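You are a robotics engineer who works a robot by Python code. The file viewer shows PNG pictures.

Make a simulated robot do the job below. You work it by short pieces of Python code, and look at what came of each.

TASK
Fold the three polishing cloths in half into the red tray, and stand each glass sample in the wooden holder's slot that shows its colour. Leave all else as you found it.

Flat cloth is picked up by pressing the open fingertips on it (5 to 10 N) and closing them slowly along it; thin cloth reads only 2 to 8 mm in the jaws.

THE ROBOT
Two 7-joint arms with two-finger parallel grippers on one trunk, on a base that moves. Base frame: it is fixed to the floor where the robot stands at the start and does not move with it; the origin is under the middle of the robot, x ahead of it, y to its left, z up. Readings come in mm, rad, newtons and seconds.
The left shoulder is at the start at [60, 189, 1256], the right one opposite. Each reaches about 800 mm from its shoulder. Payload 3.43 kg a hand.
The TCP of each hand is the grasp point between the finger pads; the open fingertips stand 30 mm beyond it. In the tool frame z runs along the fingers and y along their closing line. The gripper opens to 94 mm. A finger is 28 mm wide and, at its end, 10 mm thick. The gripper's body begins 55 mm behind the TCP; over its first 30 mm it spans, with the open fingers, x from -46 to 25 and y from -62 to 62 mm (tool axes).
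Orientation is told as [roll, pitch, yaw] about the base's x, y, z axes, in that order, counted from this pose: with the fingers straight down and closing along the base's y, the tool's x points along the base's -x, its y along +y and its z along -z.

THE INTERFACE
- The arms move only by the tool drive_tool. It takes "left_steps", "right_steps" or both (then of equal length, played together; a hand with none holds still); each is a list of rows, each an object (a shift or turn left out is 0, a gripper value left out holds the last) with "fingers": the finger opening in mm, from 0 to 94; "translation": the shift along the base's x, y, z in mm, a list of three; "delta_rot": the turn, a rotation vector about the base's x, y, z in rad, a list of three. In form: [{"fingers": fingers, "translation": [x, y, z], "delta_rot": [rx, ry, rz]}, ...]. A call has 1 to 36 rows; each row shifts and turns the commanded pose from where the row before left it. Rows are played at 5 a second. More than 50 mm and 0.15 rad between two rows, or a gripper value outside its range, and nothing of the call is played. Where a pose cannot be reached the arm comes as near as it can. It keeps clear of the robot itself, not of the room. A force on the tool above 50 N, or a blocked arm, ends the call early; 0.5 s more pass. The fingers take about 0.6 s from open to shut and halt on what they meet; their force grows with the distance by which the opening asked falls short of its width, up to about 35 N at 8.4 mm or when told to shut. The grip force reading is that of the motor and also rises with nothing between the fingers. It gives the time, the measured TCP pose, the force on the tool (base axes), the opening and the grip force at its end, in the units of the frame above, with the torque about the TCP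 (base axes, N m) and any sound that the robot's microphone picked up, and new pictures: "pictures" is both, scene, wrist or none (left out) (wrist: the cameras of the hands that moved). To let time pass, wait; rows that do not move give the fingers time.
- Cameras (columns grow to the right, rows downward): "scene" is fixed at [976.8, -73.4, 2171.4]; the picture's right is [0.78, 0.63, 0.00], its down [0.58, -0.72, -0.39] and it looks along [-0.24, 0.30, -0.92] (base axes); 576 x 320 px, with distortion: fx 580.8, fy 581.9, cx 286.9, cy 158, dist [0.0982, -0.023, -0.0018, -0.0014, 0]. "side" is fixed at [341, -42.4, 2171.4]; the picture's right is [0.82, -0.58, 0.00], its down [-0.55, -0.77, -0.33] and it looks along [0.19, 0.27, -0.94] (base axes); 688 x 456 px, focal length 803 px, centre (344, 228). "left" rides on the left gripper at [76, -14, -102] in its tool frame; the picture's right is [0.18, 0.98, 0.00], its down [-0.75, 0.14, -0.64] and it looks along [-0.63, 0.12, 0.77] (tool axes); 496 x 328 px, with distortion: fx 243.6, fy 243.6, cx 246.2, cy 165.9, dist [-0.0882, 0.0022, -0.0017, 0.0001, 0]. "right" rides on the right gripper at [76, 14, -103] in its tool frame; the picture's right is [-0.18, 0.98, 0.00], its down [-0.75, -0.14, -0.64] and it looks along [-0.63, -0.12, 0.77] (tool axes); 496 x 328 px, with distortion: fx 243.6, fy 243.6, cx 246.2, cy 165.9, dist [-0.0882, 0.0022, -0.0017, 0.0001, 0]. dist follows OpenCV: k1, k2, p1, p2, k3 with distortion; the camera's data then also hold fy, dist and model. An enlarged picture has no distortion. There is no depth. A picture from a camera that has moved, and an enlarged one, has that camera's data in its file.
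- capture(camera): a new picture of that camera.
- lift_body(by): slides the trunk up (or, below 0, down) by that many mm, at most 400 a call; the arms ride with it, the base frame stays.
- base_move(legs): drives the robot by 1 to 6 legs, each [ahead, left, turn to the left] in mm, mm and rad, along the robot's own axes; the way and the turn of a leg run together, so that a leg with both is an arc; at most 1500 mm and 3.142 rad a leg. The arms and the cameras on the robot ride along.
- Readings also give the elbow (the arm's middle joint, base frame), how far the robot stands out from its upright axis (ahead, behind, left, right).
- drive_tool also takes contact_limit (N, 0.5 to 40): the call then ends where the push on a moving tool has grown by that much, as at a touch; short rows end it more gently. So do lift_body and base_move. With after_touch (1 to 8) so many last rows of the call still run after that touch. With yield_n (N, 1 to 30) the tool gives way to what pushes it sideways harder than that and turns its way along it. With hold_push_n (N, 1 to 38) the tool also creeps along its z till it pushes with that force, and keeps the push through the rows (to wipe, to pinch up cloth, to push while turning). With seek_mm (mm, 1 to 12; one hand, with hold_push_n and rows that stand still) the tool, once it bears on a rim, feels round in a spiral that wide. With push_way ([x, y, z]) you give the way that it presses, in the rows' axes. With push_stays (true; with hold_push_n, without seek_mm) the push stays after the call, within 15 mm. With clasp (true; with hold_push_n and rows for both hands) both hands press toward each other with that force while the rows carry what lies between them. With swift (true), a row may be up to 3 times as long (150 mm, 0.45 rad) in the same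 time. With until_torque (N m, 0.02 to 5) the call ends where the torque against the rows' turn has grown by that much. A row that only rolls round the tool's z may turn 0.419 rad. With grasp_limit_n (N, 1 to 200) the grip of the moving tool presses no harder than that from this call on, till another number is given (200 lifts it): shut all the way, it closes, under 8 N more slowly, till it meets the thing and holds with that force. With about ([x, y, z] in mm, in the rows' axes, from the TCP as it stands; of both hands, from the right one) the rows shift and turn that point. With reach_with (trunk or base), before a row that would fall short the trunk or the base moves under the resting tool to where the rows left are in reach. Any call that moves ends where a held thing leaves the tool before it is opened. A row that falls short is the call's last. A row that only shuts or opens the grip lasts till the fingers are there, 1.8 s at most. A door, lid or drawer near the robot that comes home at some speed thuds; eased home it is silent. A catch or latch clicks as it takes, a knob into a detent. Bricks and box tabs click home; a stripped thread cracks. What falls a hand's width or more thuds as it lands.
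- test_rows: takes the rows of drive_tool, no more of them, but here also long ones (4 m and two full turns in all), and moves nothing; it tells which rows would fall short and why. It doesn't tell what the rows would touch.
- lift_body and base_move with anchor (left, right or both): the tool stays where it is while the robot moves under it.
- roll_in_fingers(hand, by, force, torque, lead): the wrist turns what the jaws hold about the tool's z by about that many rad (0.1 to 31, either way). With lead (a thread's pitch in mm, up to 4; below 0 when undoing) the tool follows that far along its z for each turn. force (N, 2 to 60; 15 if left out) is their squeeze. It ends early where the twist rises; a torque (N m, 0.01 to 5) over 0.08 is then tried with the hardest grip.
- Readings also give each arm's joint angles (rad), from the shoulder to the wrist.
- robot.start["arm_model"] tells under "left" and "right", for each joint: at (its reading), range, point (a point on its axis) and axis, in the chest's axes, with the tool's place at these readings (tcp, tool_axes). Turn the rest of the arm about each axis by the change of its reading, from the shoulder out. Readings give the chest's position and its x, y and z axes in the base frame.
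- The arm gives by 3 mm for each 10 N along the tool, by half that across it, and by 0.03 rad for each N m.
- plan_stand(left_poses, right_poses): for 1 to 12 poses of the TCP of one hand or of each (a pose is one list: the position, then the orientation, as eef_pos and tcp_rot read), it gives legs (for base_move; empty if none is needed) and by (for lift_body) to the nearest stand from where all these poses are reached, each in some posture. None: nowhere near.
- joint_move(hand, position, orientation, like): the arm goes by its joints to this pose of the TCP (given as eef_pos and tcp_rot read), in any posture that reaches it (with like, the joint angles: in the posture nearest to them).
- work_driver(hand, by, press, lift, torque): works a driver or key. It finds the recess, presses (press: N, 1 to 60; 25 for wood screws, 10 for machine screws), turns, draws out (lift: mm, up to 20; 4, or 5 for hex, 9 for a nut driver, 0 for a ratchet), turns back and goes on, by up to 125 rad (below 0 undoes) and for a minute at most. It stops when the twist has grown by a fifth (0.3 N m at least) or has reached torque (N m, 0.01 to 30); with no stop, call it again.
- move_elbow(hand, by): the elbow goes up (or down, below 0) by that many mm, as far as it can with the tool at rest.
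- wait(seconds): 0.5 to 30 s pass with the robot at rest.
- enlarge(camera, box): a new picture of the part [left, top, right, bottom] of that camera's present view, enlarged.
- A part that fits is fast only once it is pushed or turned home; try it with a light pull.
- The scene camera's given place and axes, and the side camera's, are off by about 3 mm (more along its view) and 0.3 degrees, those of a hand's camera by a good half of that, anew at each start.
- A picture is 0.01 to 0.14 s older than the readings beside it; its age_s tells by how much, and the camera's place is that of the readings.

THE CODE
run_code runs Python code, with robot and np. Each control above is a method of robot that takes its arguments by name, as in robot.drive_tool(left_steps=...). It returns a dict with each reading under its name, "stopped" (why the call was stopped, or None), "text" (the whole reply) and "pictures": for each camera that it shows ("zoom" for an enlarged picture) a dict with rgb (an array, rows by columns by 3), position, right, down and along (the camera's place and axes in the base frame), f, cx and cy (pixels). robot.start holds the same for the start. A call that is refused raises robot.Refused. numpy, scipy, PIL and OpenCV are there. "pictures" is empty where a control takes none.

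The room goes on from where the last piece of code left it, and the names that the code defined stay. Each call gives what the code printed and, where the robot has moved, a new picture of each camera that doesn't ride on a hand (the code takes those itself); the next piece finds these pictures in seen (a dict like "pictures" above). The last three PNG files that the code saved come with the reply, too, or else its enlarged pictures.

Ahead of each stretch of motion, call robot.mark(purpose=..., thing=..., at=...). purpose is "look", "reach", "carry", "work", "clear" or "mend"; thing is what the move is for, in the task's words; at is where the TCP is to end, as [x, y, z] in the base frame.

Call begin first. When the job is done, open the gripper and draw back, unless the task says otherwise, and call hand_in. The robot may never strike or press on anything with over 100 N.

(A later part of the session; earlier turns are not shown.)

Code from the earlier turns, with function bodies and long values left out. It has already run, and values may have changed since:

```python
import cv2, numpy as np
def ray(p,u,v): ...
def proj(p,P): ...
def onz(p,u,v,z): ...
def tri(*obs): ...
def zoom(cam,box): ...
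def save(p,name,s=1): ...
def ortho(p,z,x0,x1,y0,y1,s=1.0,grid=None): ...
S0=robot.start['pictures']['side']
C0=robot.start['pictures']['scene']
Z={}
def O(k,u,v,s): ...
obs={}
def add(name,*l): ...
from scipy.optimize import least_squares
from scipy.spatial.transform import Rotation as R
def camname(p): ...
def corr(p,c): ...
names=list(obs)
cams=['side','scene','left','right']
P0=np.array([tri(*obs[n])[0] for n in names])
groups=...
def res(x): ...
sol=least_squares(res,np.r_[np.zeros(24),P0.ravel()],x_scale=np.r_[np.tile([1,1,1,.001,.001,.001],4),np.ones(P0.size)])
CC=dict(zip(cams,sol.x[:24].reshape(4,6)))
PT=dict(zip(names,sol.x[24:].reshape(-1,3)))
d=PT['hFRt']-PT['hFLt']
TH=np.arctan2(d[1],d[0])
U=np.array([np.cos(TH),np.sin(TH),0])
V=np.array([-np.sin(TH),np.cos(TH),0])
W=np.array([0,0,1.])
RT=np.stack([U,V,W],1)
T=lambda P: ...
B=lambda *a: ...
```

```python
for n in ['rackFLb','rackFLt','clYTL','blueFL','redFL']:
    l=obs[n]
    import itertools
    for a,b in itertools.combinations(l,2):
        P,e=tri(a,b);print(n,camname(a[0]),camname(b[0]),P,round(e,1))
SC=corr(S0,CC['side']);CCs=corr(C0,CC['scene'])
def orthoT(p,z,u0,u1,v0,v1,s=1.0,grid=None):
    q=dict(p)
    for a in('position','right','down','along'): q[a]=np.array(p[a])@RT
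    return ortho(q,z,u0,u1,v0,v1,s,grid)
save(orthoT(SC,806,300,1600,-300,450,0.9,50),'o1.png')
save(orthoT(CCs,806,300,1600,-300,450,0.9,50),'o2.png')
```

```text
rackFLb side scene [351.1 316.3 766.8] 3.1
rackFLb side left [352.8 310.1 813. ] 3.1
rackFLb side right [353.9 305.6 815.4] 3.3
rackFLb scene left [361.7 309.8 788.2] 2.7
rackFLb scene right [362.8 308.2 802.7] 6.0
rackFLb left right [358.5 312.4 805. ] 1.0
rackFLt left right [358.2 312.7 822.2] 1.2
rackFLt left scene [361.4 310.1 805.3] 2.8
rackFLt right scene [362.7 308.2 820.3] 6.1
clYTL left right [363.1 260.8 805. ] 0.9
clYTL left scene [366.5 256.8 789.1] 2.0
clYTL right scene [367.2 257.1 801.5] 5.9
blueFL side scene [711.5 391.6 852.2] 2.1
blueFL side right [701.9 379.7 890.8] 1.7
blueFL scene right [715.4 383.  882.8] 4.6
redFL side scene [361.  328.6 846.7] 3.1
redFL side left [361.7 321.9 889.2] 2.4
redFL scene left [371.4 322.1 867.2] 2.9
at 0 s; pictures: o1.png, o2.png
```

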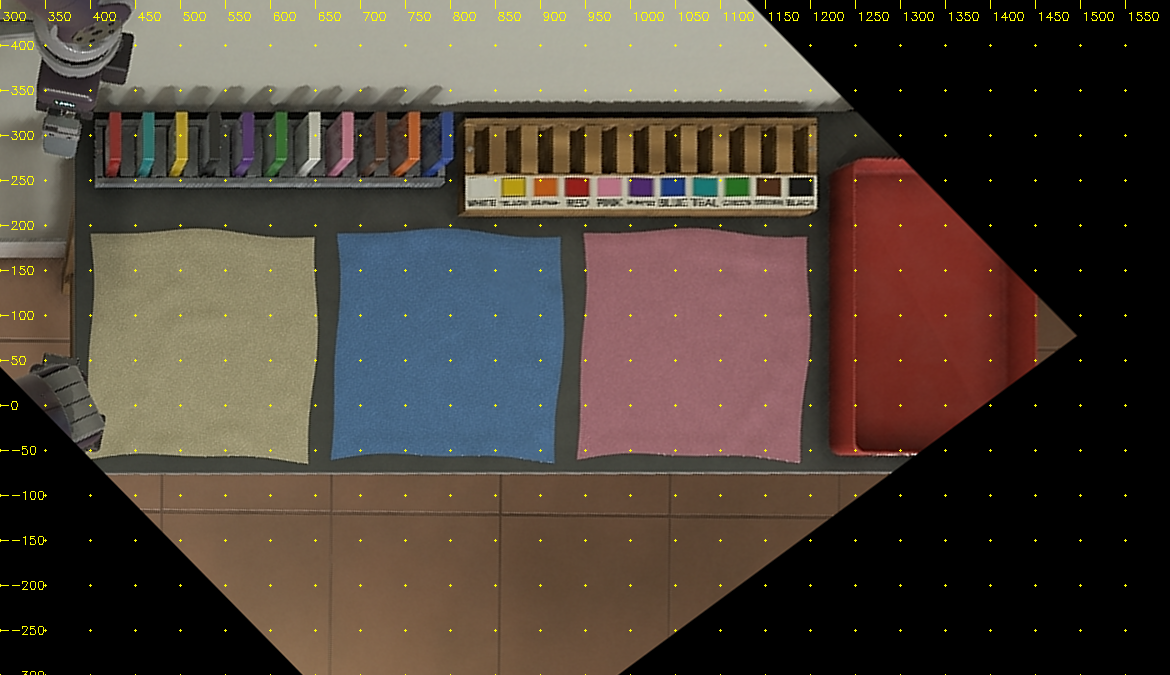

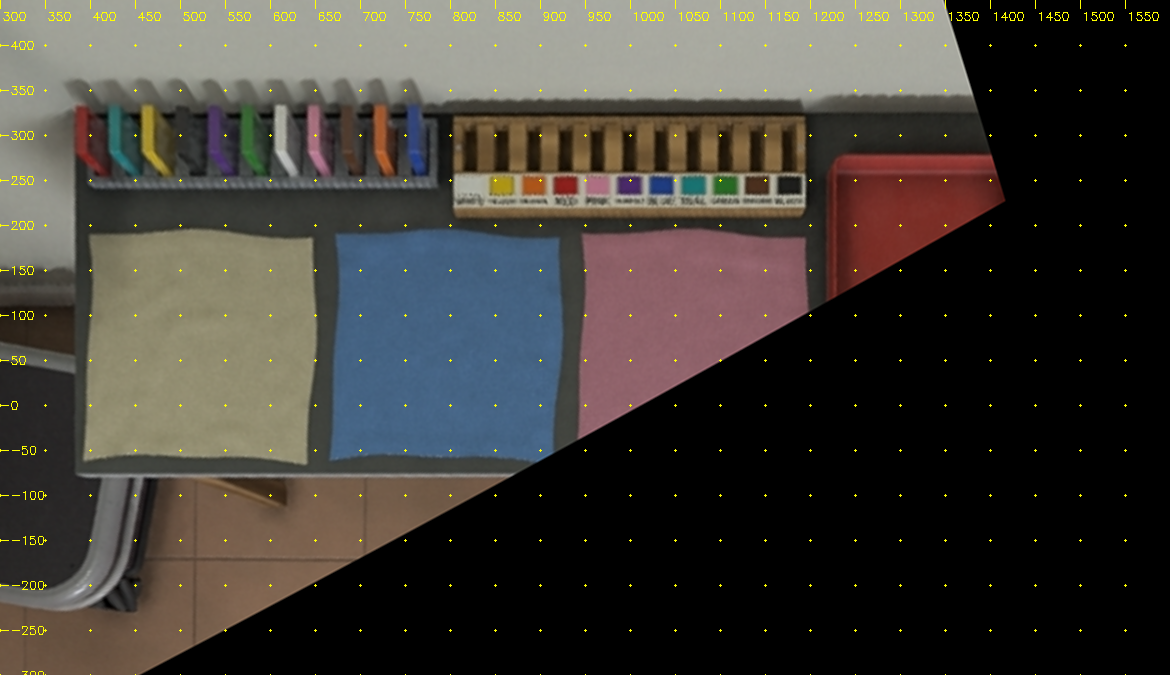

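```python
def orthoT(p,z,u0,u1,v0,v1,s=1.0,grid=None):
    q=dict(p)
    for a in('position','right','down','along'): q[a]=np.array(p[a])@RT
    im=ortho(q,z,u0,u1,v0,v1,s,grid)
    xs=np.arange(u0,u1,1/s);ys=np.arange(v1,v0,-1/s);X,Y=np.meshgrid(xs,ys)
    D=np.stack([X,Y,np.full(X.shape,z)],-1)-q['position'];dz=D@q['along']
    bad=(dz<=0)|(np.linalg.norm(D,axis=-1)>dz*2.1)
    im[bad]=0
    return im
save(orthoT(robot.start['pictures']['right'],0,-600,2600,-2000,500,0.35,200),'o1.png')
Z['r3']=zoom('right',[0,0,250,165]);save(Z['r3'],'r3.png',2)
Z['s_t']=zoom('side',[490,0,688,131]);save(Z['s_t'],'s_t.png',1.5)
```

```text
at 0 s; pictures: o1.png, r3.png, s_t.png
```

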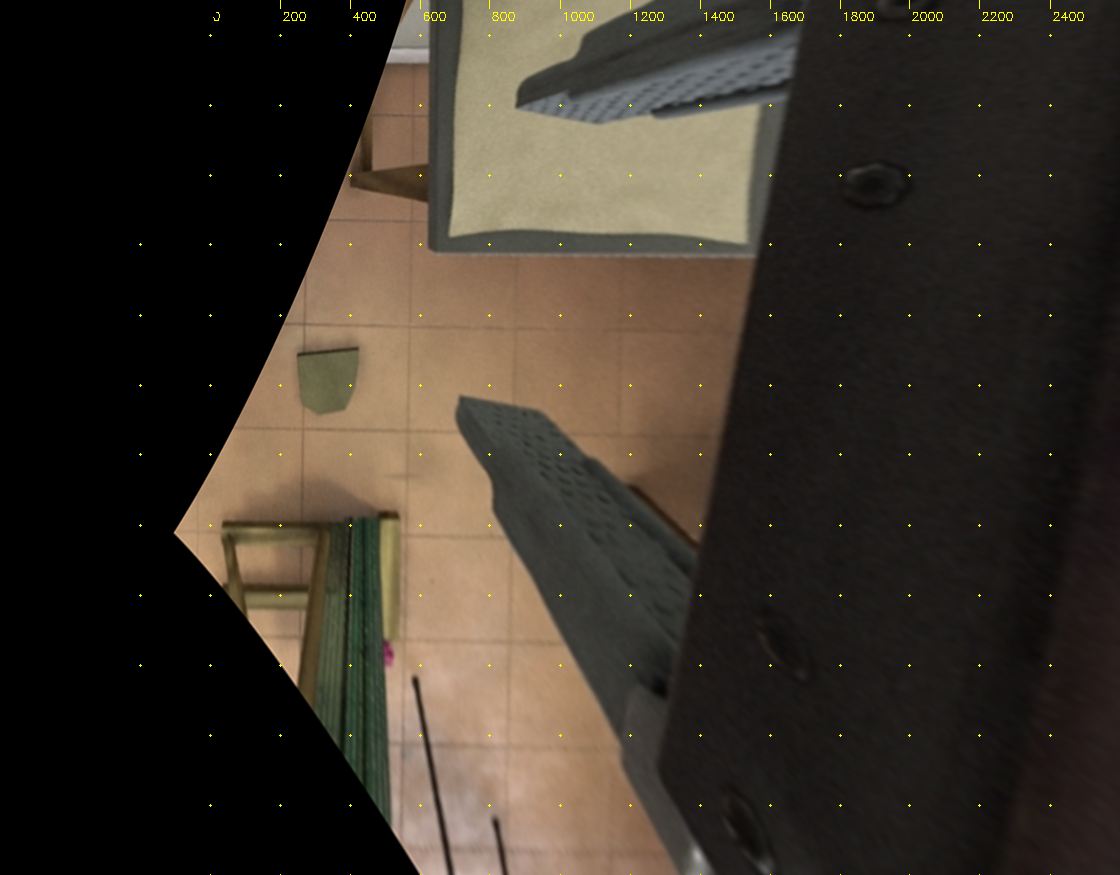

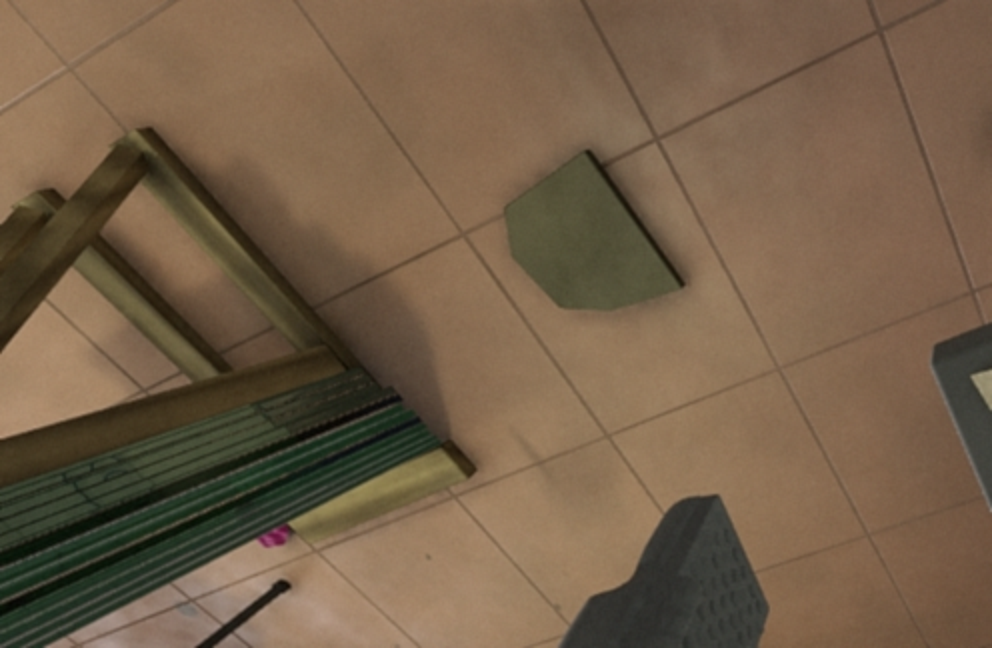

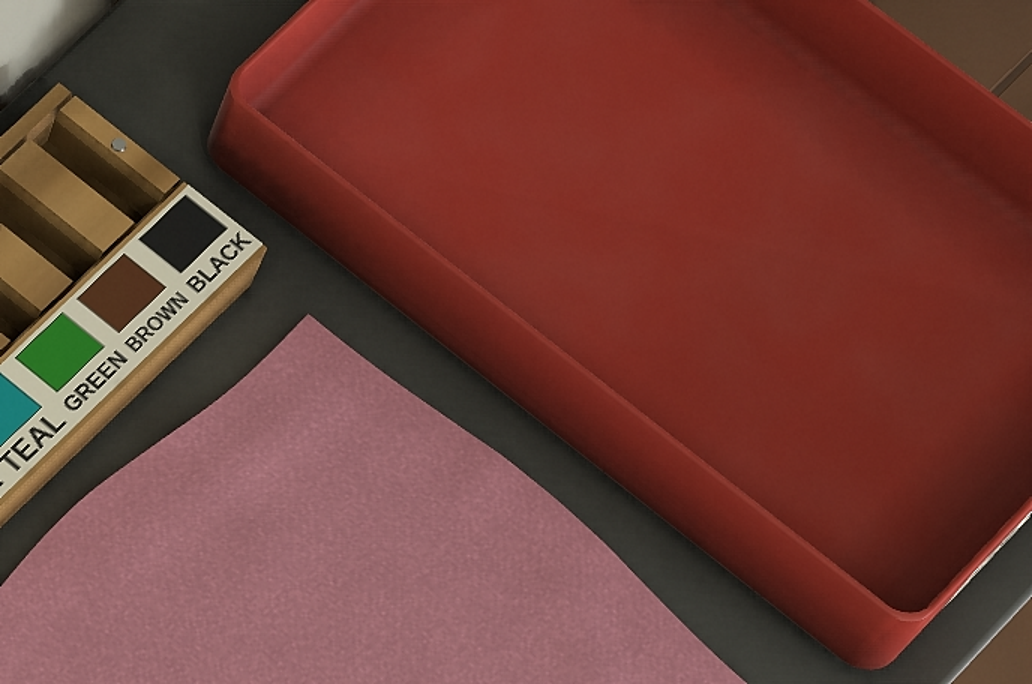

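```python
Rw=corr(robot.start['pictures']['right'],CC['right']);Lw=corr(robot.start['pictures']['left'],CC['left'])
Z['r4']=corr(zoom('right',[90,0,340,165]),CC['right'])
Z['c_b']=corr(zoom('scene',[0,140,260,310]),CC['scene'])
save(orthoT(Z['r4'],0,100,800,-800,200,1,50),'o1.png')
save(Z['c_b'],'c_b.png',2)
save(orthoT(Z['c_b'],0,-350,650,-450,400,1,50),'o2.png')
```

```text
at 0 s; pictures: o1.png, c_b.png, o2.png
```

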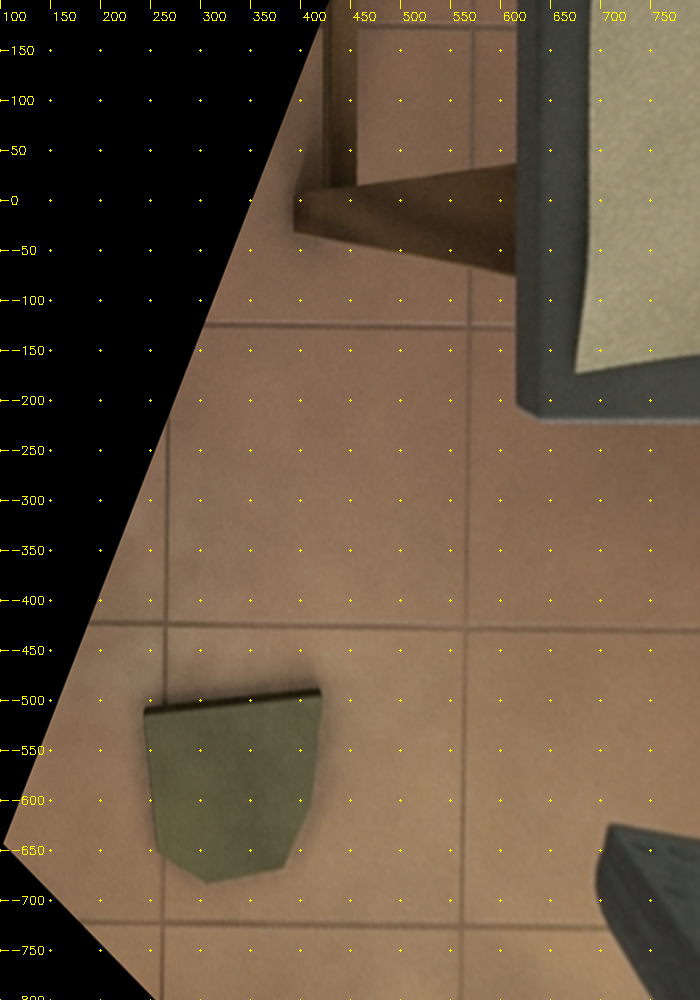

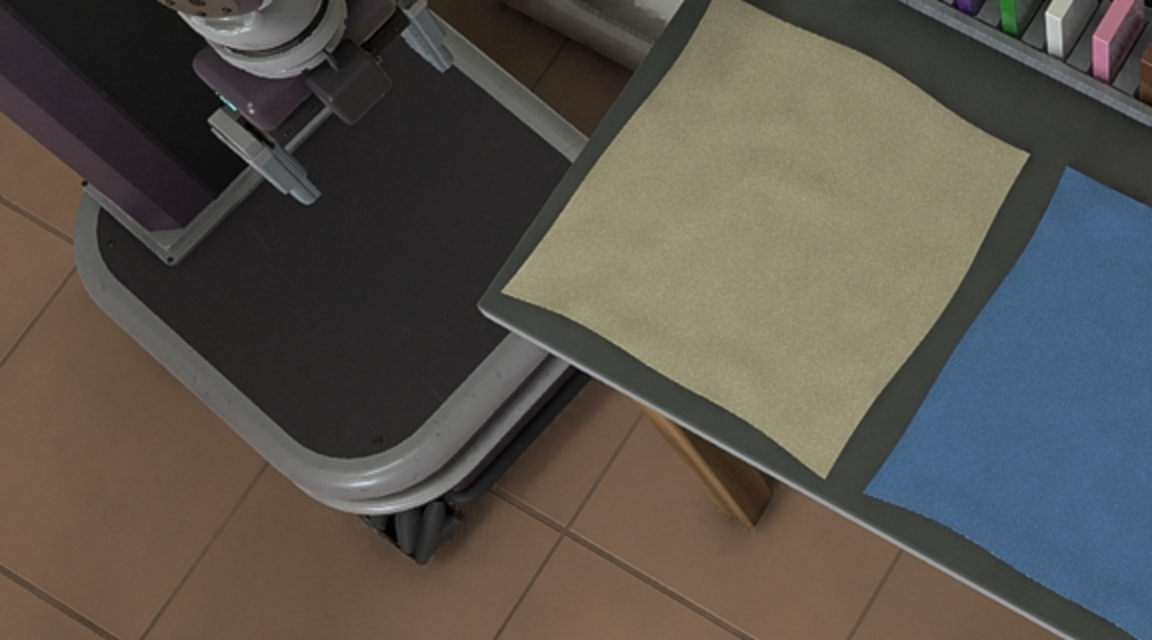

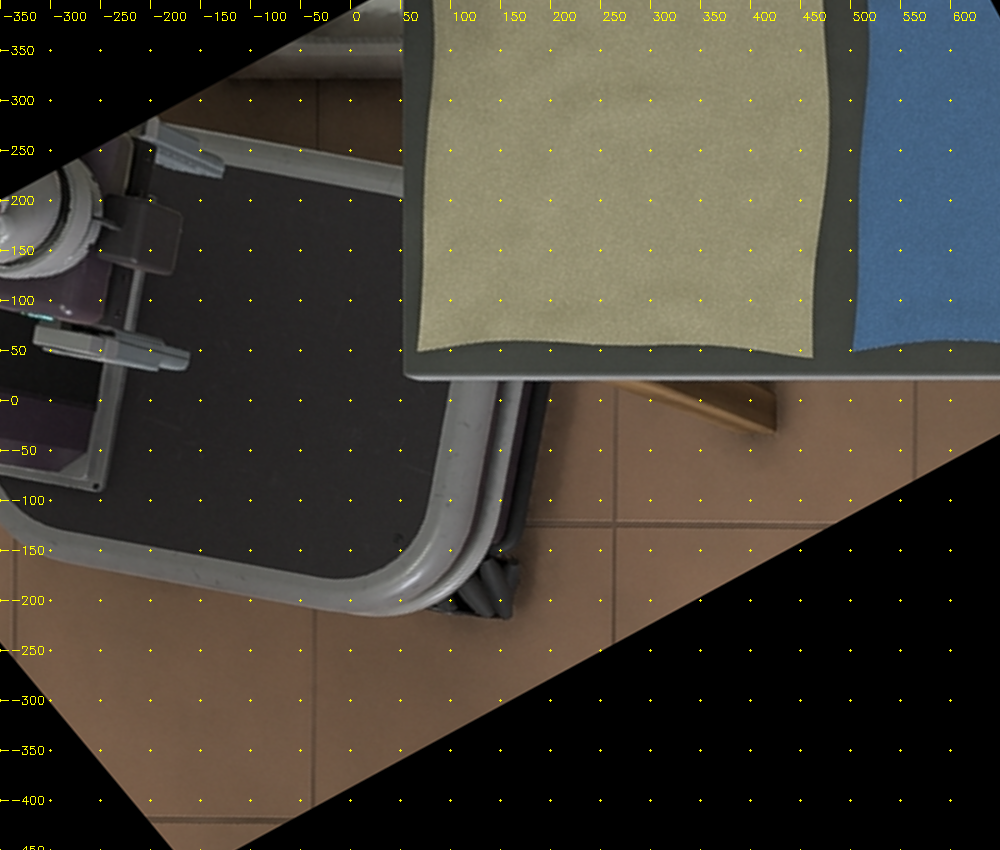

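```python
Z['c_t']=corr(zoom('scene',[450,245,576,320]),CC['scene'])
Z['s_t']=corr(zoom('side',[490,0,688,131]),CC['side'])
a=orthoT(Z['s_t'],855,1180,1480,-100,320,2,20);b=orthoT(Z['c_t'],855,1180,1480,-100,320,2,20)
save(np.hstack([a,b]),'o1.png')
a=orthoT(Z['s_t'],808,1180,1480,-100,320,2,20);b=orthoT(Z['c_t'],808,1180,1480,-100,320,2,20)
save(np.hstack([a,b]),'o2.png')
a=orthoT(SC,807,370,1220,-100,220,1.6,25);b=orthoT(CCs,807,370,1220,-100,220,1.6,25)
save(np.vstack([a,b]),'o3.png')
```

```text
at 0 s; pictures: o1.png, o2.png, o3.png
```

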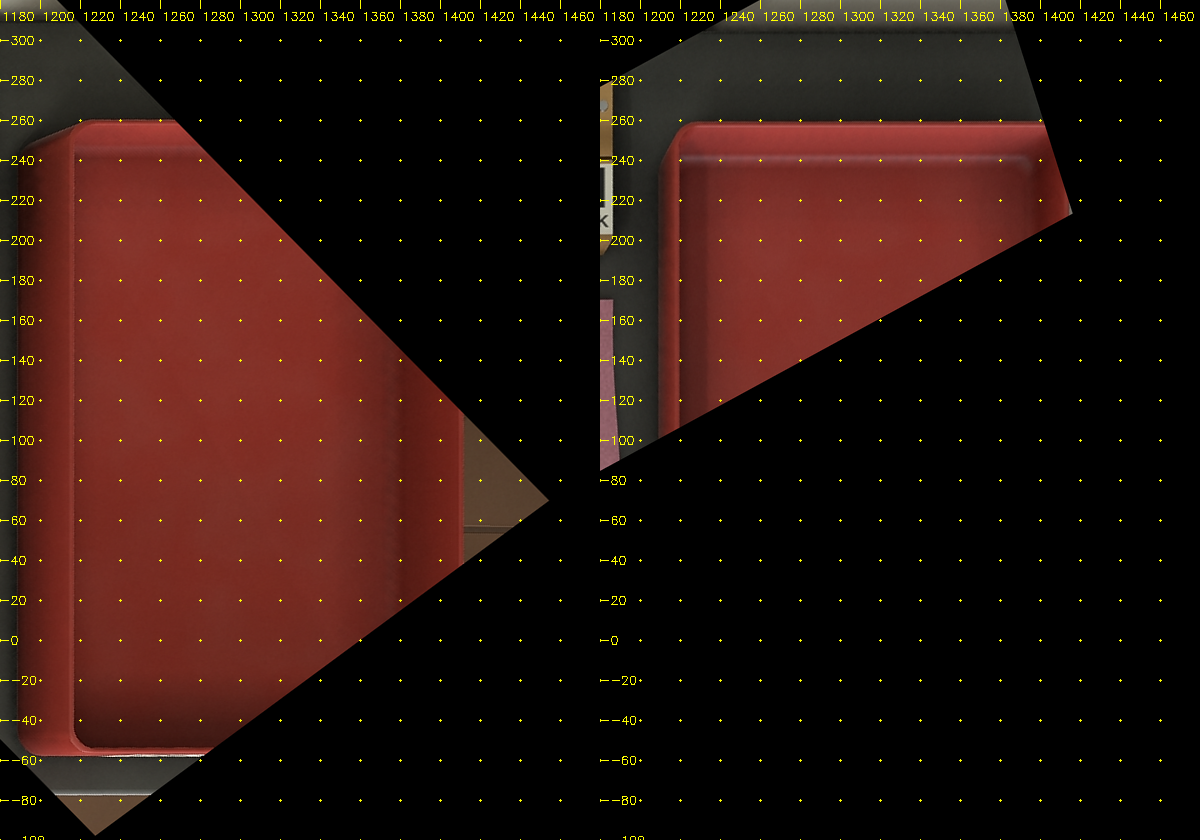

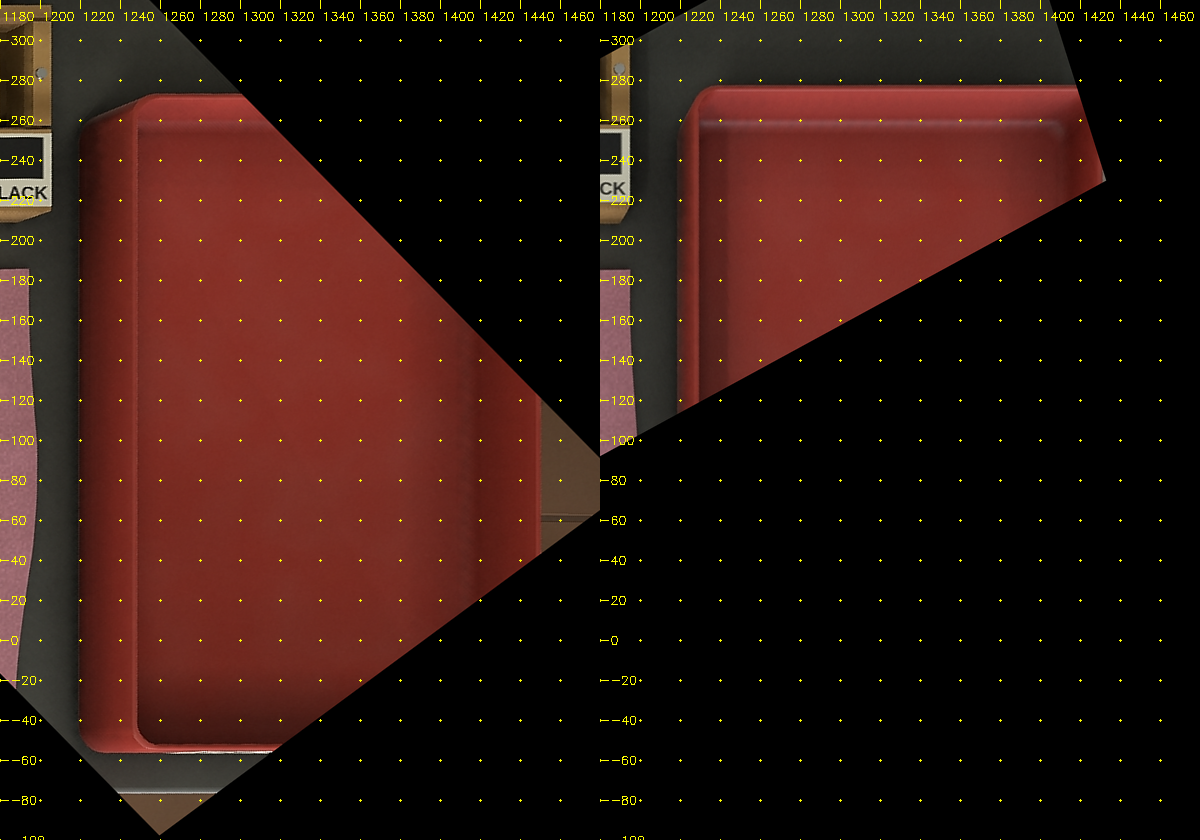

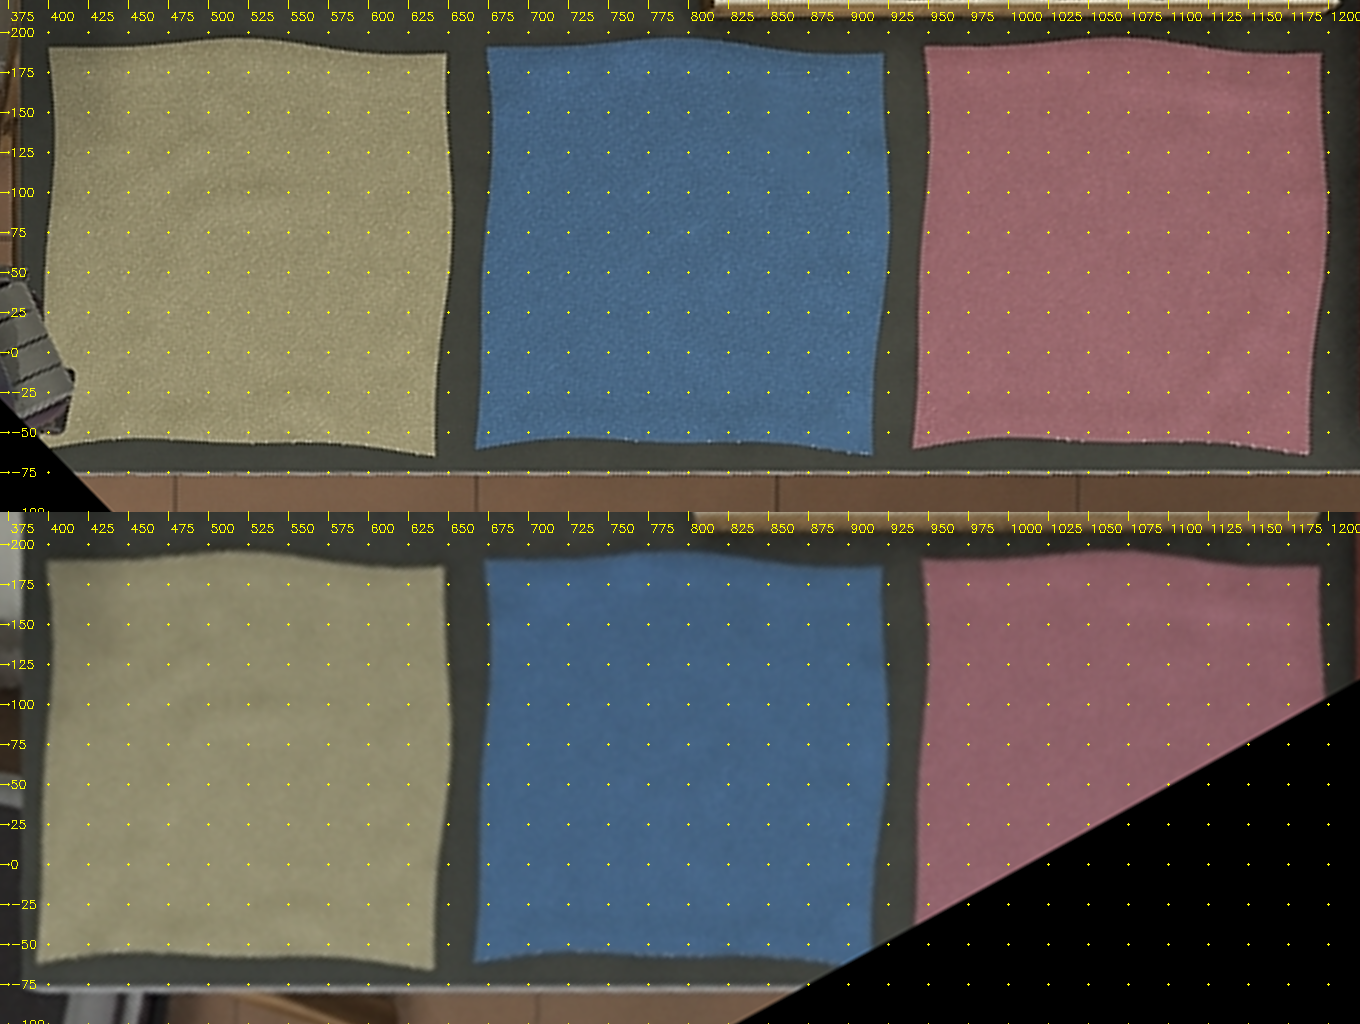

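```python
R0=np.diag([-1.,1,-1])
ST=dict(robot.start)
def rot_of(rpy): return R.from_euler('xyz',rpy).as_matrix()@R0
def rpy_of(M): return R.from_matrix(M@R0.T).as_euler('xyz')
def toolR(tilt_u=0,tilt_v=0,yaw=0):
    # closing along u, camera toward -v. tilt_v>0: hand leans toward -v (away from wall); tilt_u>0: hand leans toward +u
    M=R.from_rotvec(W*(np.pi/2+yaw)).as_matrix()@R0
    M=R.from_rotvec([tilt_v,0,0]).as_matrix()@M
    M=R.from_rotvec([0,tilt_u,0]).as_matrix()@M
    return RT@M
def upd(r):
    for k,v in r.items():
        if k not in('pictures','text'): ST[k]=v
    return r
def pose(h): return np.array(ST[h+'_eef_pos'],float),rot_of(ST[h+'_tcp_rot'])
def baseT():
    x,y,h=ST['robot x, y, heading'];return np.r_[T([x,y,0])[:2],h-TH]
def show(r=None,hands=('left','right')):
    if r is not None: print('t',r.get('time'),'stopped:',r.get('stopped'),{k:v for k,v in r.items() if 'sound' in k})
    for h in hands:
        p,M=pose(h);e=R.from_matrix(RT.T@M@toolR().T@RT).as_rotvec()
        print(h,'uvz',T(p),'rot(deg)',np.degrees(e),'F',T(ST[h+'_contact_force']),'w',ST[h+'_width'],'g',ST[h+'_finger_force'])
    b=baseT();print('base',b[:2],round(b[2],4),'chest z',ST['chest position'][2])
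AM=robot.start['arm_model']
def fk(h,q):
    m=AM[h];Rm=np.eye(3);t=np.zeros(3);pts=[]
    for i in range(7):
        p=np.array(m['point'][i]);a=np.array(m['axis'][i]);a=a/np.linalg.norm(a)
        pts.append(Rm@p+t)
        Ri=R.from_rotvec(a*(q[i]-m['at'][i])).as_matrix()
        t=t+Rm@(p-Ri@p);Rm=Rm@Ri
    return Rm@np.array(m['tcp'])+t,Rm@np.array(m['tool_axes']).T,np.array(pts)
def ik(h,p,M,q0):
    lo,hi=np.array(AM[h]['range']).T
    def f(q):
        a,b,_=fk(h,q);return np.r_[a-p,200*R.from_matrix(b@M.T).as_rotvec(),0.5*(q-q0)]
    s=least_squares(f,np.clip(q0,lo+.02,hi-.02),bounds=(lo+.01,hi-.01));return s.x,np.linalg.norm(s.fun[:6])
def ikT(h,uvz,M,bu,bv,cz,bh=0):
    Rb=R.from_rotvec([0,0,bh]).as_matrix()
    q,e=ik(h,Rb.T@(np.array(uvz,float)-[bu,bv,cz]),Rb.T@RT.T@M,np.array(ST[h+'_joint angles']))
    return q,e,fk(h,q)[2]@Rb.T+[bu,bv,cz]
for du in (240,320,400,470):
  for z in (835,980):
    for h,v in(('left',165),('right',-32),('left',202),('right',5)):
        q,e,pts=ikT(h,[du+60,v,z],toolR(),0,-262,1200)
        print(du,z,h,v,np.round(q,2).tolist(),round(e,1),'elbow',pts[3])
```

```text
240 835 left 165 [0.78, 0.81, 0.57, 1.66, 0.0, 0.1, 0.79] 0.0 elbow [ 255.8  121.  1305.5]
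240 835 right -32 [-1.05, 1.2, 0.21, 1.16, 0.0, 0.57, -0.52] 0.0 elbow [ 213.  -183.2 1249.5]
240 835 left 202 [0.85, 0.87, 0.51, 1.58, -0.0, 0.18, 0.72] 0.0 elbow [ 245.2  139.1 1299.6]
240 835 right 5 [-1.09, 1.33, 0.12, 0.99, 0.0, 0.7, -0.49] 0.0 elbow [ 206.  -172.7 1224.2]
240 980 left 165 [0.78, 0.41, 0.47, 1.89, 0.0, 0.39, 0.79] 0.0 elbow [ 204.9   70.6 1422.5]
240 980 right -32 [-1.05, 0.84, 0.19, 1.34, 0.0, 0.76, -0.52] 0.0 elbow [ 194.4 -215.5 1356.9]
240 980 left 202 [0.85, 0.48, 0.42, 1.79, -0.0, 0.45, 0.72] 0.0 elbow [ 202.2   89.9 1413.6]
240 980 right 5 [-1.09, 0.97, 0.12, 1.18, 0.0, 0.87, -0.49] 0.0 elbow [ 192.9 -197.6 1332.6]
320 835 left 165 [0.64, 0.95, 0.43, 1.48, 0.0, 0.29, 0.93] 0.0 elbow [ 292.2   99.5 1289.7]
320 835 right -32 [-0.92, 1.39, 0.08, 0.92, 0.0, 0.76, -0.65] 0.0 elbow [ 251.5 -199.8 1212.2]
320 835 left 202 [0.71, 1.01, 0.38, 1.4, 0.0, 0.36, 0.86] 0.0 elbow [ 283.5  118.8 1281.1]
320 835 right 5 [-0.96, 1.59, -0.05, 0.66, 0.0, 0.95, -0.61] 0.0 elbow [ 241.9 -191.3 1169.3]
320 980 left 165 [0.64, 0.57, 0.37, 1.67, 0.0, 0.53, 0.93] 0.0 elbow [ 246.1   65.1 1400.6]
320 980 right -32 [-0.92, 1.02, 0.09, 1.11, 0.0, 0.92, -0.65] 0.0 elbow [ 236.7 -219.2 1322. ]
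320 980 left 202 [0.71, 0.64, 0.33, 1.59, 0.0, 0.59, 0.86] 0.0 elbow [ 244.    84.9 1390.3]
320 980 right 5 [-0.96, 1.24, -0.21, 1.13, 0.0, 0.95, -0.61] 7.8 elbow [ 233.3 -203.5 1304.5]
400 835 left 165 [0.54, 1.14, 0.27, 1.23, 0.0, 0.5, 1.03] 0.0 elbow [ 321.6   82.3 1259.9]
400 835 right -32 [-0.81, 1.7, -0.21, 0.66, 0.0, 0.95, -0.76] 11.7 elbow [ 278.6 -221.8 1158.2]
400 835 left 202 [0.6, 1.21, 0.21, 1.14, 0.0, 0.58, 0.97] 0.0 elbow [ 314.2  101.5 1247.4]
400 835 right 5 [-0.85, 1.75, -0.21, 0.55, 0.0, 0.95, -0.72] 27.8 elbow [ 267.3 -214.4 1144.1]
400 980 left 165 [0.54, 0.78, 0.25, 1.41, 0.0, 0.71, 1.03] 0.0 elbow [ 285.9   61.  1367.3]
400 980 right -32 [-0.81, 1.28, -0.21, 1.05, 0.0, 0.95, -0.76] 17.6 elbow [ 271.2 -229.5 1292.2]
400 980 left 202 [0.6, 0.85, 0.2, 1.32, 0.0, 0.77, 0.97] 0.0 elbow [ 284.2   80.8 1354.6]
400 980 right 5 [-0.85, 1.33, -0.21, 0.94, 0.0, 0.95, -0.72] 30.2 elbow [ 264.5 -217.5 1276.3]
470 835 left 165 [0.47, 1.38, 0.08, 0.92, 0.0, 0.76, 1.1] 0.0 elbow [ 341.6   69.2 1212.3]
470 835 right -32 [-0.73, 1.78, -0.21, 0.47, -0.0, 0.95, -0.84] 42.3 elbow [ 293.1 -243.  1133.1]
470 835 left 202 [0.53, 1.49, 0.01, 0.78, 0.0, 0.86, 1.04] 0.0 elbow [ 333.8   86.8 1190.3]
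470 835 right 5 [-0.77, 1.82, -0.21, 0.38, -0.0, 0.95, -0.8] 59.3 elbow [ 282.4 -235.  1122.8]
470 980 left 165 [0.47, 1.02, 0.11, 1.1, 0.0, 0.92, 1.1] 0.0 elbow [ 319.8   58.1 1321.9]
470 980 right -32 [-0.73, 1.38, -0.21, 0.85, -0.0, 0.95, -0.84] 41.4 elbow [ 293.9 -242.3 1262.3]
470 980 left 202 [0.53, 1.22, -0.21, 1.18, 0.0, 0.95, 1.04] 2.5 elbow [ 318.8   78.  1311.1]
470 980 right 5 [-0.77, 1.43, -0.21, 0.75, -0.0, 0.95, -0.8] 54.4 elbow [ 286.8 -230.8 1246.7]
at 0 s; pictures: none, as the robot has not moved
```

```python
def test_equiv(targets,bu,bv,bh):
    # targets: {hand:[(uvz,M),...]} as if the base stood at (bu,bv,bh)
    x,y,hh=ST['robot x, y, heading'];Rb=R.from_rotvec([0,0,bh]).as_matrix();Rn=R.from_rotvec([0,0,hh]).as_matrix()
    kw={}
    for h,l in targets.items():
        p,M=pose(h);rows=[]
        for uvz,Mt in l:
            p2=Rn@Rb.T@(np.array(uvz,float)-[bu,bv,0])+[x,y,0];M2=Rn@Rb.T@RT.T@Mt
            rows.append({'translation':(p2-p).tolist(),'delta_rot':R.from_matrix(M2@M.T).as_rotvec().tolist()});p,M=p2,M2
        kw[h+'_steps']=rows
    return robot.test_rows(**kw)['text']
t0=toolR();tl=toolR(tilt_u=-0.35)
def cl(u,z,M=t0,dv=0): return {'left':([u+3.5,165+dv,z],M),'right':([u-3.5,-32+dv,z],M)}
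def seq(*a): return {h:[x[h] for x in a] for h in('left','right')}
print('Y',test_equiv(seq(cl(522,900),cl(522,835),cl(522,1000)),170,-262,0))
print('P',test_equiv(seq(cl(1069,1000),cl(1069,835),cl(1069,1000),cl(1385,1000,t0,37),cl(1385,940,t0,37),cl(1270,845,tl,37)),985,-295,0.46))
print('B',test_equiv(seq(cl(796,1000),cl(796,835),cl(796,1000)),660,-295,0.46))
for cz in(1255,1200):
  for nm,c,b in[('Y',cl(522,835),(170,-262,0)),('Y',cl(522,1000),(170,-262,0)),('P',cl(1069,835),(985,-295,.46)),('T',cl(1385,1000,t0,37),(985,-295,.46)),('T',cl(1385,940,t0,37),(985,-295,.46)),('T2',cl(1270,845,tl,37),(985,-295,.46))]:
    for h in c:
        q,e,pts=ikT(h,*c[h],b[0],b[1],cz,b[2]);print(cz,nm,h,np.round(q,2).tolist(),round(e,1))
```

```text
Y every row is in reach
P right hand would fall short: row 1, 2, 3, 4 (row 1: the arm would meet the robot's body; short by 111.0 mm and 0.506 rad; another posture of the arm reaches the last pose; with reach_with the robot looks for a place from which the rows are in reach)
B right hand would fall short: row 1, 2, 3 (row 1: the arm would meet the robot's body; short by 6.0 mm and 0.035 rad; the last pose is in reach with the trunk moved by -50.0 mm; with reach_with the robot looks for a place from which the rows are in reach)
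1255 Y left [0.68, 1.08, 0.46, 1.42, 0.0, 0.18, 0.89] 0.0
1255 Y right [-0.97, 1.49, 0.09, 0.9, 0.0, 0.66, -0.6] 0.0
1255 Y left [0.68, 0.6, 0.43, 1.71, 0.0, 0.41, 0.89] 0.0
1255 Y right [-0.97, 1.01, 0.15, 1.19, 0.0, 0.79, -0.6] 0.0
1255 P left [0.69, 0.92, 0.68, 1.64, -0.0, -0.1, 0.42] 0.0
1255 P right [-1.25, 1.16, 0.38, 1.34, 0.0, 0.27, 0.14] 0.0
1255 T left [0.15, 1.09, 0.11, 1.08, 0.0, 0.86, 0.96] 0.0
1255 T right [-0.58, 1.03, 0.14, 1.17, -0.0, 0.81, -0.53] 0.0
1255 T left [0.15, 1.24, 0.11, 1.01, 0.0, 0.79, 0.96] 0.0
1255 T right [-0.58, 1.17, 0.14, 1.1, -0.0, 0.73, -0.53] 0.0
1255 T2 left [0.42, 0.9, 0.92, 0.98, 1.19, 0.29, -0.46] 0.0
1255 T2 right [-0.95, 1.24, 0.35, 1.13, -0.79, 0.49, 0.55] 0.0
1200 Y left [0.68, 0.9, 0.47, 1.54, 0.0, 0.23, 0.89] 0.0
1200 Y right [-0.97, 1.3, 0.14, 1.03, 0.0, 0.67, -0.6] 0.0
1200 Y left [0.68, 0.47, 0.38, 1.76, 0.0, 0.53, 0.89] 0.0
1200 Y right [-0.97, 0.91, 0.13, 1.22, 0.0, 0.89, -0.6] 0.0
1200 P left [0.69, 0.72, 0.69, 1.77, 0.0, -0.04, 0.42] 0.0
1200 P right [-1.25, 0.98, 0.39, 1.46, 0.0, 0.32, 0.14] 0.0
1200 T left [0.15, 1.01, 0.04, 1.14, 0.0, 0.95, 0.96] 0.0
1200 T right [-0.58, 0.93, 0.12, 1.2, -0.0, 0.9, -0.53] 0.0
1200 T left [0.15, 1.1, 0.11, 1.07, 0.0, 0.86, 0.96] 0.0
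1200 T right [-0.58, 1.04, 0.14, 1.16, -0.0, 0.8, -0.53] 0.0
1200 T2 left [0.42, 0.74, 0.86, 1.18, 1.13, 0.3, -0.39] 0.0
1200 T2 right [-0.95, 1.07, 0.36, 1.26, -0.75, 0.52, 0.51] 0.0
at 0 s; pictures: scene, side
```

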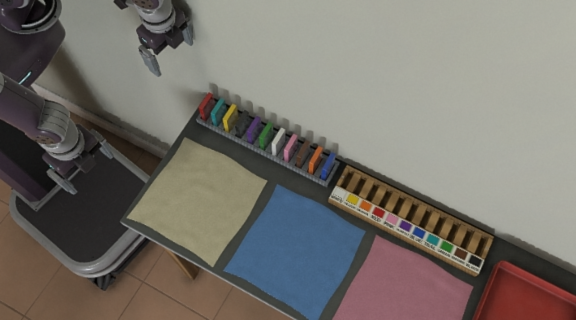

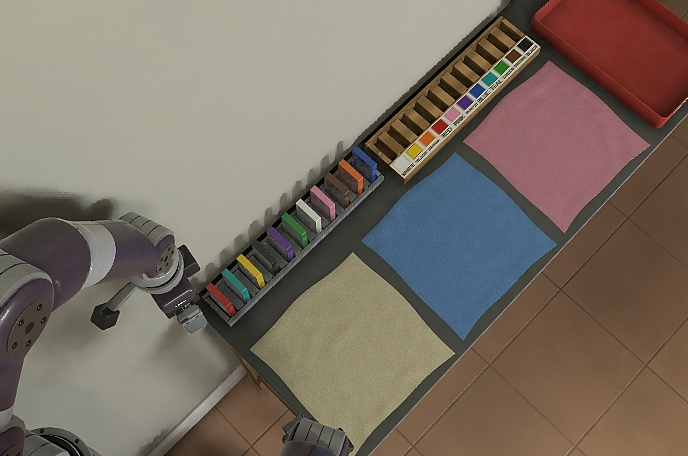

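```python
def leg(a,b):
    d=np.array(b[:2])-np.array(a[:2]);c,s=np.cos(a[2]),np.sin(a[2]);d=np.array([c*d[0]+s*d[1],-s*d[0]+c*d[1]]);th=b[2]-a[2]
    if abs(th)>1e-4:
        Vm=np.array([[np.sin(th),-(1-np.cos(th))],[1-np.cos(th),np.sin(th)]])/th;d=np.linalg.solve(Vm,d)
    return [float(d[0]),float(d[1]),float(th)]
def drive(*stands):
    a=baseT();legs=[]
    for b in stands: legs.append(leg(a,b));a=b
    r=upd(robot.base_move(legs=legs));show(r);return r
robot.mark(purpose='reach',thing='yellow polishing cloth',at=B(526,165,850).tolist())
r=drive((160,-262,0))
print(r['text'])
```

```text
t 2.5 stopped: None {}
left uvz [ 482.4   64.8 1084. ] rot(deg) [  0.3  -0.1 -89.9] F [ 0.1 -0.   0.3] w 94.1 g 0.1
right uvz [ 517.1 -240.7 1038. ] rot(deg) [  0.2  -0.  -90.5] F [-0.1 -0.2  0.1] w 94.1 g 0.0
base [ 163.9 -259.8] -0.0018 chest z 1255.2
time: 2.5
left_eef_pos: [462.7, 150.9, 1084.0]
left_tcp_rot: [0.002, -0.004, 0.183]
left_contact_force: [0.1, 0.0, 0.3]
left_ft_torque: [-0.01, 0.01, 0.01]
left_width: 94.1
left_finger_force: 0.1
left_joint angles: [0.49, 0.161, 0.457, 2.098, 0.003, 0.422, -0.489]
left_elbow: [346.9, 60.1, 1522.1]
right_eef_pos: [552.1, -143.3, 1038.0]
right_tcp_rot: [0.002, -0.002, 0.173]
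right_contact_force: [-0.1, -0.2, 0.1]
right_ft_torque: [0.03, -0.01, 0.01]
right_width: 94.1
right_finger_force: 0.0
right_joint angles: [-0.621, 0.461, 0.396, 1.854, 0.0, 0.426, 0.627]
right_elbow: [450.0, -248.0, 1474.9]
trunk travel left (down, up): [-828.0, 162.0]
robot x, y, heading: [208.2, -225.9, 0.18]
stands out: [400.0, 260.0, 390.0, 280.0]
chest position: [210.1, -225.4, 1255.2]
chest axes: [[0.9839, 0.1787, -0.0017], [-0.1787, 0.9839, -0.0004], [0.0016, 0.0007, 1.0]]
at 3 s; pictures: scene, side
```

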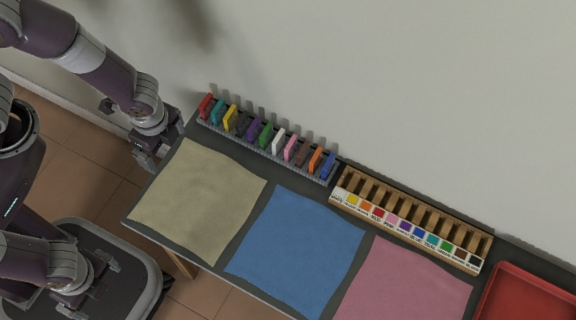

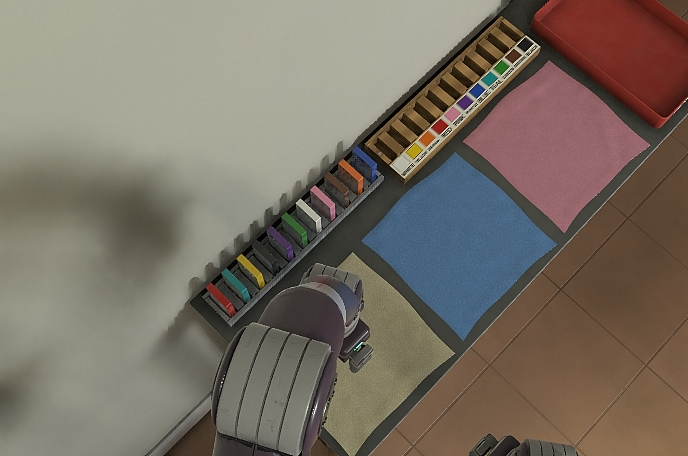

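```python
from scipy.spatial.transform import Slerp
def dense(pts,rad=40):
    # polyline with rounded corners; returns points and the waypoint parameter of each
    pts=[np.array(p,float) for p in pts];out=[];par=[];n=len(pts)
    rads=rad if isinstance(rad,(list,tuple)) else [rad]*(n-2)
    a=pts[0];pa=0.
    for i in range(1,n):
        if i<n-1:
            l0=np.linalg.norm(pts[i]-pts[i-1])+1e-9;l1=np.linalg.norm(pts[i+1]-pts[i])+1e-9
            f0=min(rads[i-1]/l0,0.5 if i>1 else 0.9);f1=min(rads[i-1]/l1,0.5 if i<n-2 else 0.9)
            s=pts[i]+(pts[i-1]-pts[i])*f0;e=pts[i]+(pts[i+1]-pts[i])*f1
            for t in np.linspace(0,1,40,endpoint=False): out.append(a+(s-a)*t);par.append(pa+(i-f0-pa)*t)
            for t in np.linspace(0,1,40,endpoint=False): out.append((1-t)**2*s+2*t*(1-t)*pts[i]+t*t*e);par.append(i-f0+(f0+f1)*t)
            a=e;pa=i+f1
        else:
            for t in np.linspace(0,1,41): out.append(a+(pts[i]-a)*t);par.append(pa+(i-pa)*t)
    return np.array(out),np.array(par)
CMD={}
def cur(h):
    return CMD[h] if CMD.get(h) is not None else pose(h)
def plan(spec,step=42,rstep=0.13,rad=40,n=None,ease=True):
    # spec: {hand:[(uvz,M,fingers or None),...]}
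    D={}
    for h,wps in spec.items():
        p,M=cur(h);P=[p]+[B(w[0]) for w in wps];Ms=[M]+[w[1] for w in wps]
        pts,par=dense(P,rad);sl=Slerp(np.arange(len(Ms)),R.from_matrix(np.array(Ms)))
        rs=sl(np.clip(par,0,len(Ms)-1))
        ds=np.maximum(np.linalg.norm(np.diff(pts,axis=0),axis=1)/step,(rs[1:]*rs[:-1].inv()).magnitude()/rstep)
        D[h]=(pts,par,sl,np.r_[0,np.cumsum(ds+1e-9)],wps)
    L=max(d[3][-1] for d in D.values())
    if n is None: n=max(1,int(np.ceil(L+(1.0 if ease and L>1.2 else 0))))
    w=np.ones(n)
    if ease and n>=3: w[0]=0.55;w[-1]=0.45
    f=np.r_[0,np.cumsum(w)]/w.sum();kw={};end={}
    for h,(pts,par,sl,s,wps) in D.items():
        ss=f*s[-1];pp=np.stack([np.interp(ss,s,pts[:,k]) for k in range(3)],1);tt=np.interp(ss,s,par);rs=sl(np.clip(tt,0,len(wps)))
        fs=[ST[h+'_width']];any_f=False
        for wp in wps: fs.append(wp[2] if len(wp)>2 and wp[2] is not None else fs[-1]);any_f|=len(wp)>2 and wp[2] is not None
        rows=[]
        for i in range(n):
            row={'translation':(pp[i+1]-pp[i]).tolist(),'delta_rot':(rs[i+1]*rs[i].inv()).as_rotvec().tolist()}
            k=min(int(np.ceil(tt[i+1]-1e-6)),len(wps))
            if k>=1 and len(wps[k-1])>2 and wps[k-1][2] is not None: row['fingers']=float(wps[k-1][2])
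            rows.append(row)
        kw[h+'_steps']=rows;end[h]=(pp[-1],rs[-1].as_matrix())
    return kw,end
def go(spec,step=42,rstep=0.13,rad=40,n=None,ease=True,check=True,**opt):
    kw,end=plan(spec,step,rstep,rad,n,ease)
    if check:
        t=robot.test_rows(**kw)['text']
        if 'every row is in reach' not in t: print('NOT MOVED:',t);raise RuntimeError(t)
    r=upd(robot.drive_tool(**kw,**opt));show(r,list(spec));return r
def wcap(h):
    return robot.capture(camera=h)['pictures'][h]
robot.mark(purpose='reach',thing='yellow polishing cloth',at=B(526,166,836).tolist())
r=go({'left':[((526,166,960),t0,56),((526,166,870),t0,56)],'right':[((519,-30,960),t0,56),((519,-30,870),t0,56)]},rad=70,pictures='wrist')
print(r['text'])
save(r['pictures']['left'],'l.png',2);save(r['pictures']['right'],'r.png',2)
```

```text
t 6.8 stopped: None {}
left uvz [524.7 165.5 871. ] rot(deg) [ 0.1 -0.1  0.1] F [ 0.1 -0.   0.1] w 55.9 g 0.1
right uvz [517.6 -30.  870.5] rot(deg) [-0.1  0.2  0.1] F [ 0.   0.  -0.1] w 55.9 g 0.1
base [ 163.9 -259.8] -0.0018 chest z 1255.1
time: 6.8
left_eef_pos: [486.1, 257.6, 871.0]
left_tcp_rot: [-0.002, -0.002, 1.754]
left_contact_force: [0.1, 0.0, 0.1]
left_ft_torque: [0.0, 0.02, 0.01]
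left_width: 55.9
left_finger_force: 0.1
left_joint angles: [0.667, 0.923, 0.534, 1.47, -0.005, 0.211, 0.913]
left_elbow: [423.9, 186.0, 1335.0]
right_eef_pos: [514.5, 64.1, 870.5]
right_tcp_rot: [0.003, 0.002, 1.754]
right_contact_force: [0.0, 0.0, -0.1]
right_ft_torque: [-0.01, 0.02, 0.0]
right_width: 55.9
right_finger_force: 0.1
right_joint angles: [-0.96, 1.33, 0.187, 0.953, 0.002, 0.674, -0.616]
right_elbow: [431.8, -116.1, 1266.9]
left joints allow a turn about the tool's z of: [3.84, -2.094]
right joints allow a turn about the tool's z of: [3.491, -2.269]
trunk travel left (down, up): [-828.0, 162.0]
robot x, y, heading: [208.2, -225.9, 0.18]
stands out: [410.0, 260.0, 480.0, 280.0]
chest position: [209.3, -223.4, 1255.1]
chest axes: [[0.9839, 0.1787, -0.0014], [-0.1787, 0.9839, -0.0021], [0.001, 0.0023, 1.0]]
at 7 s; pictures: scene, side, l.png, r.png
```

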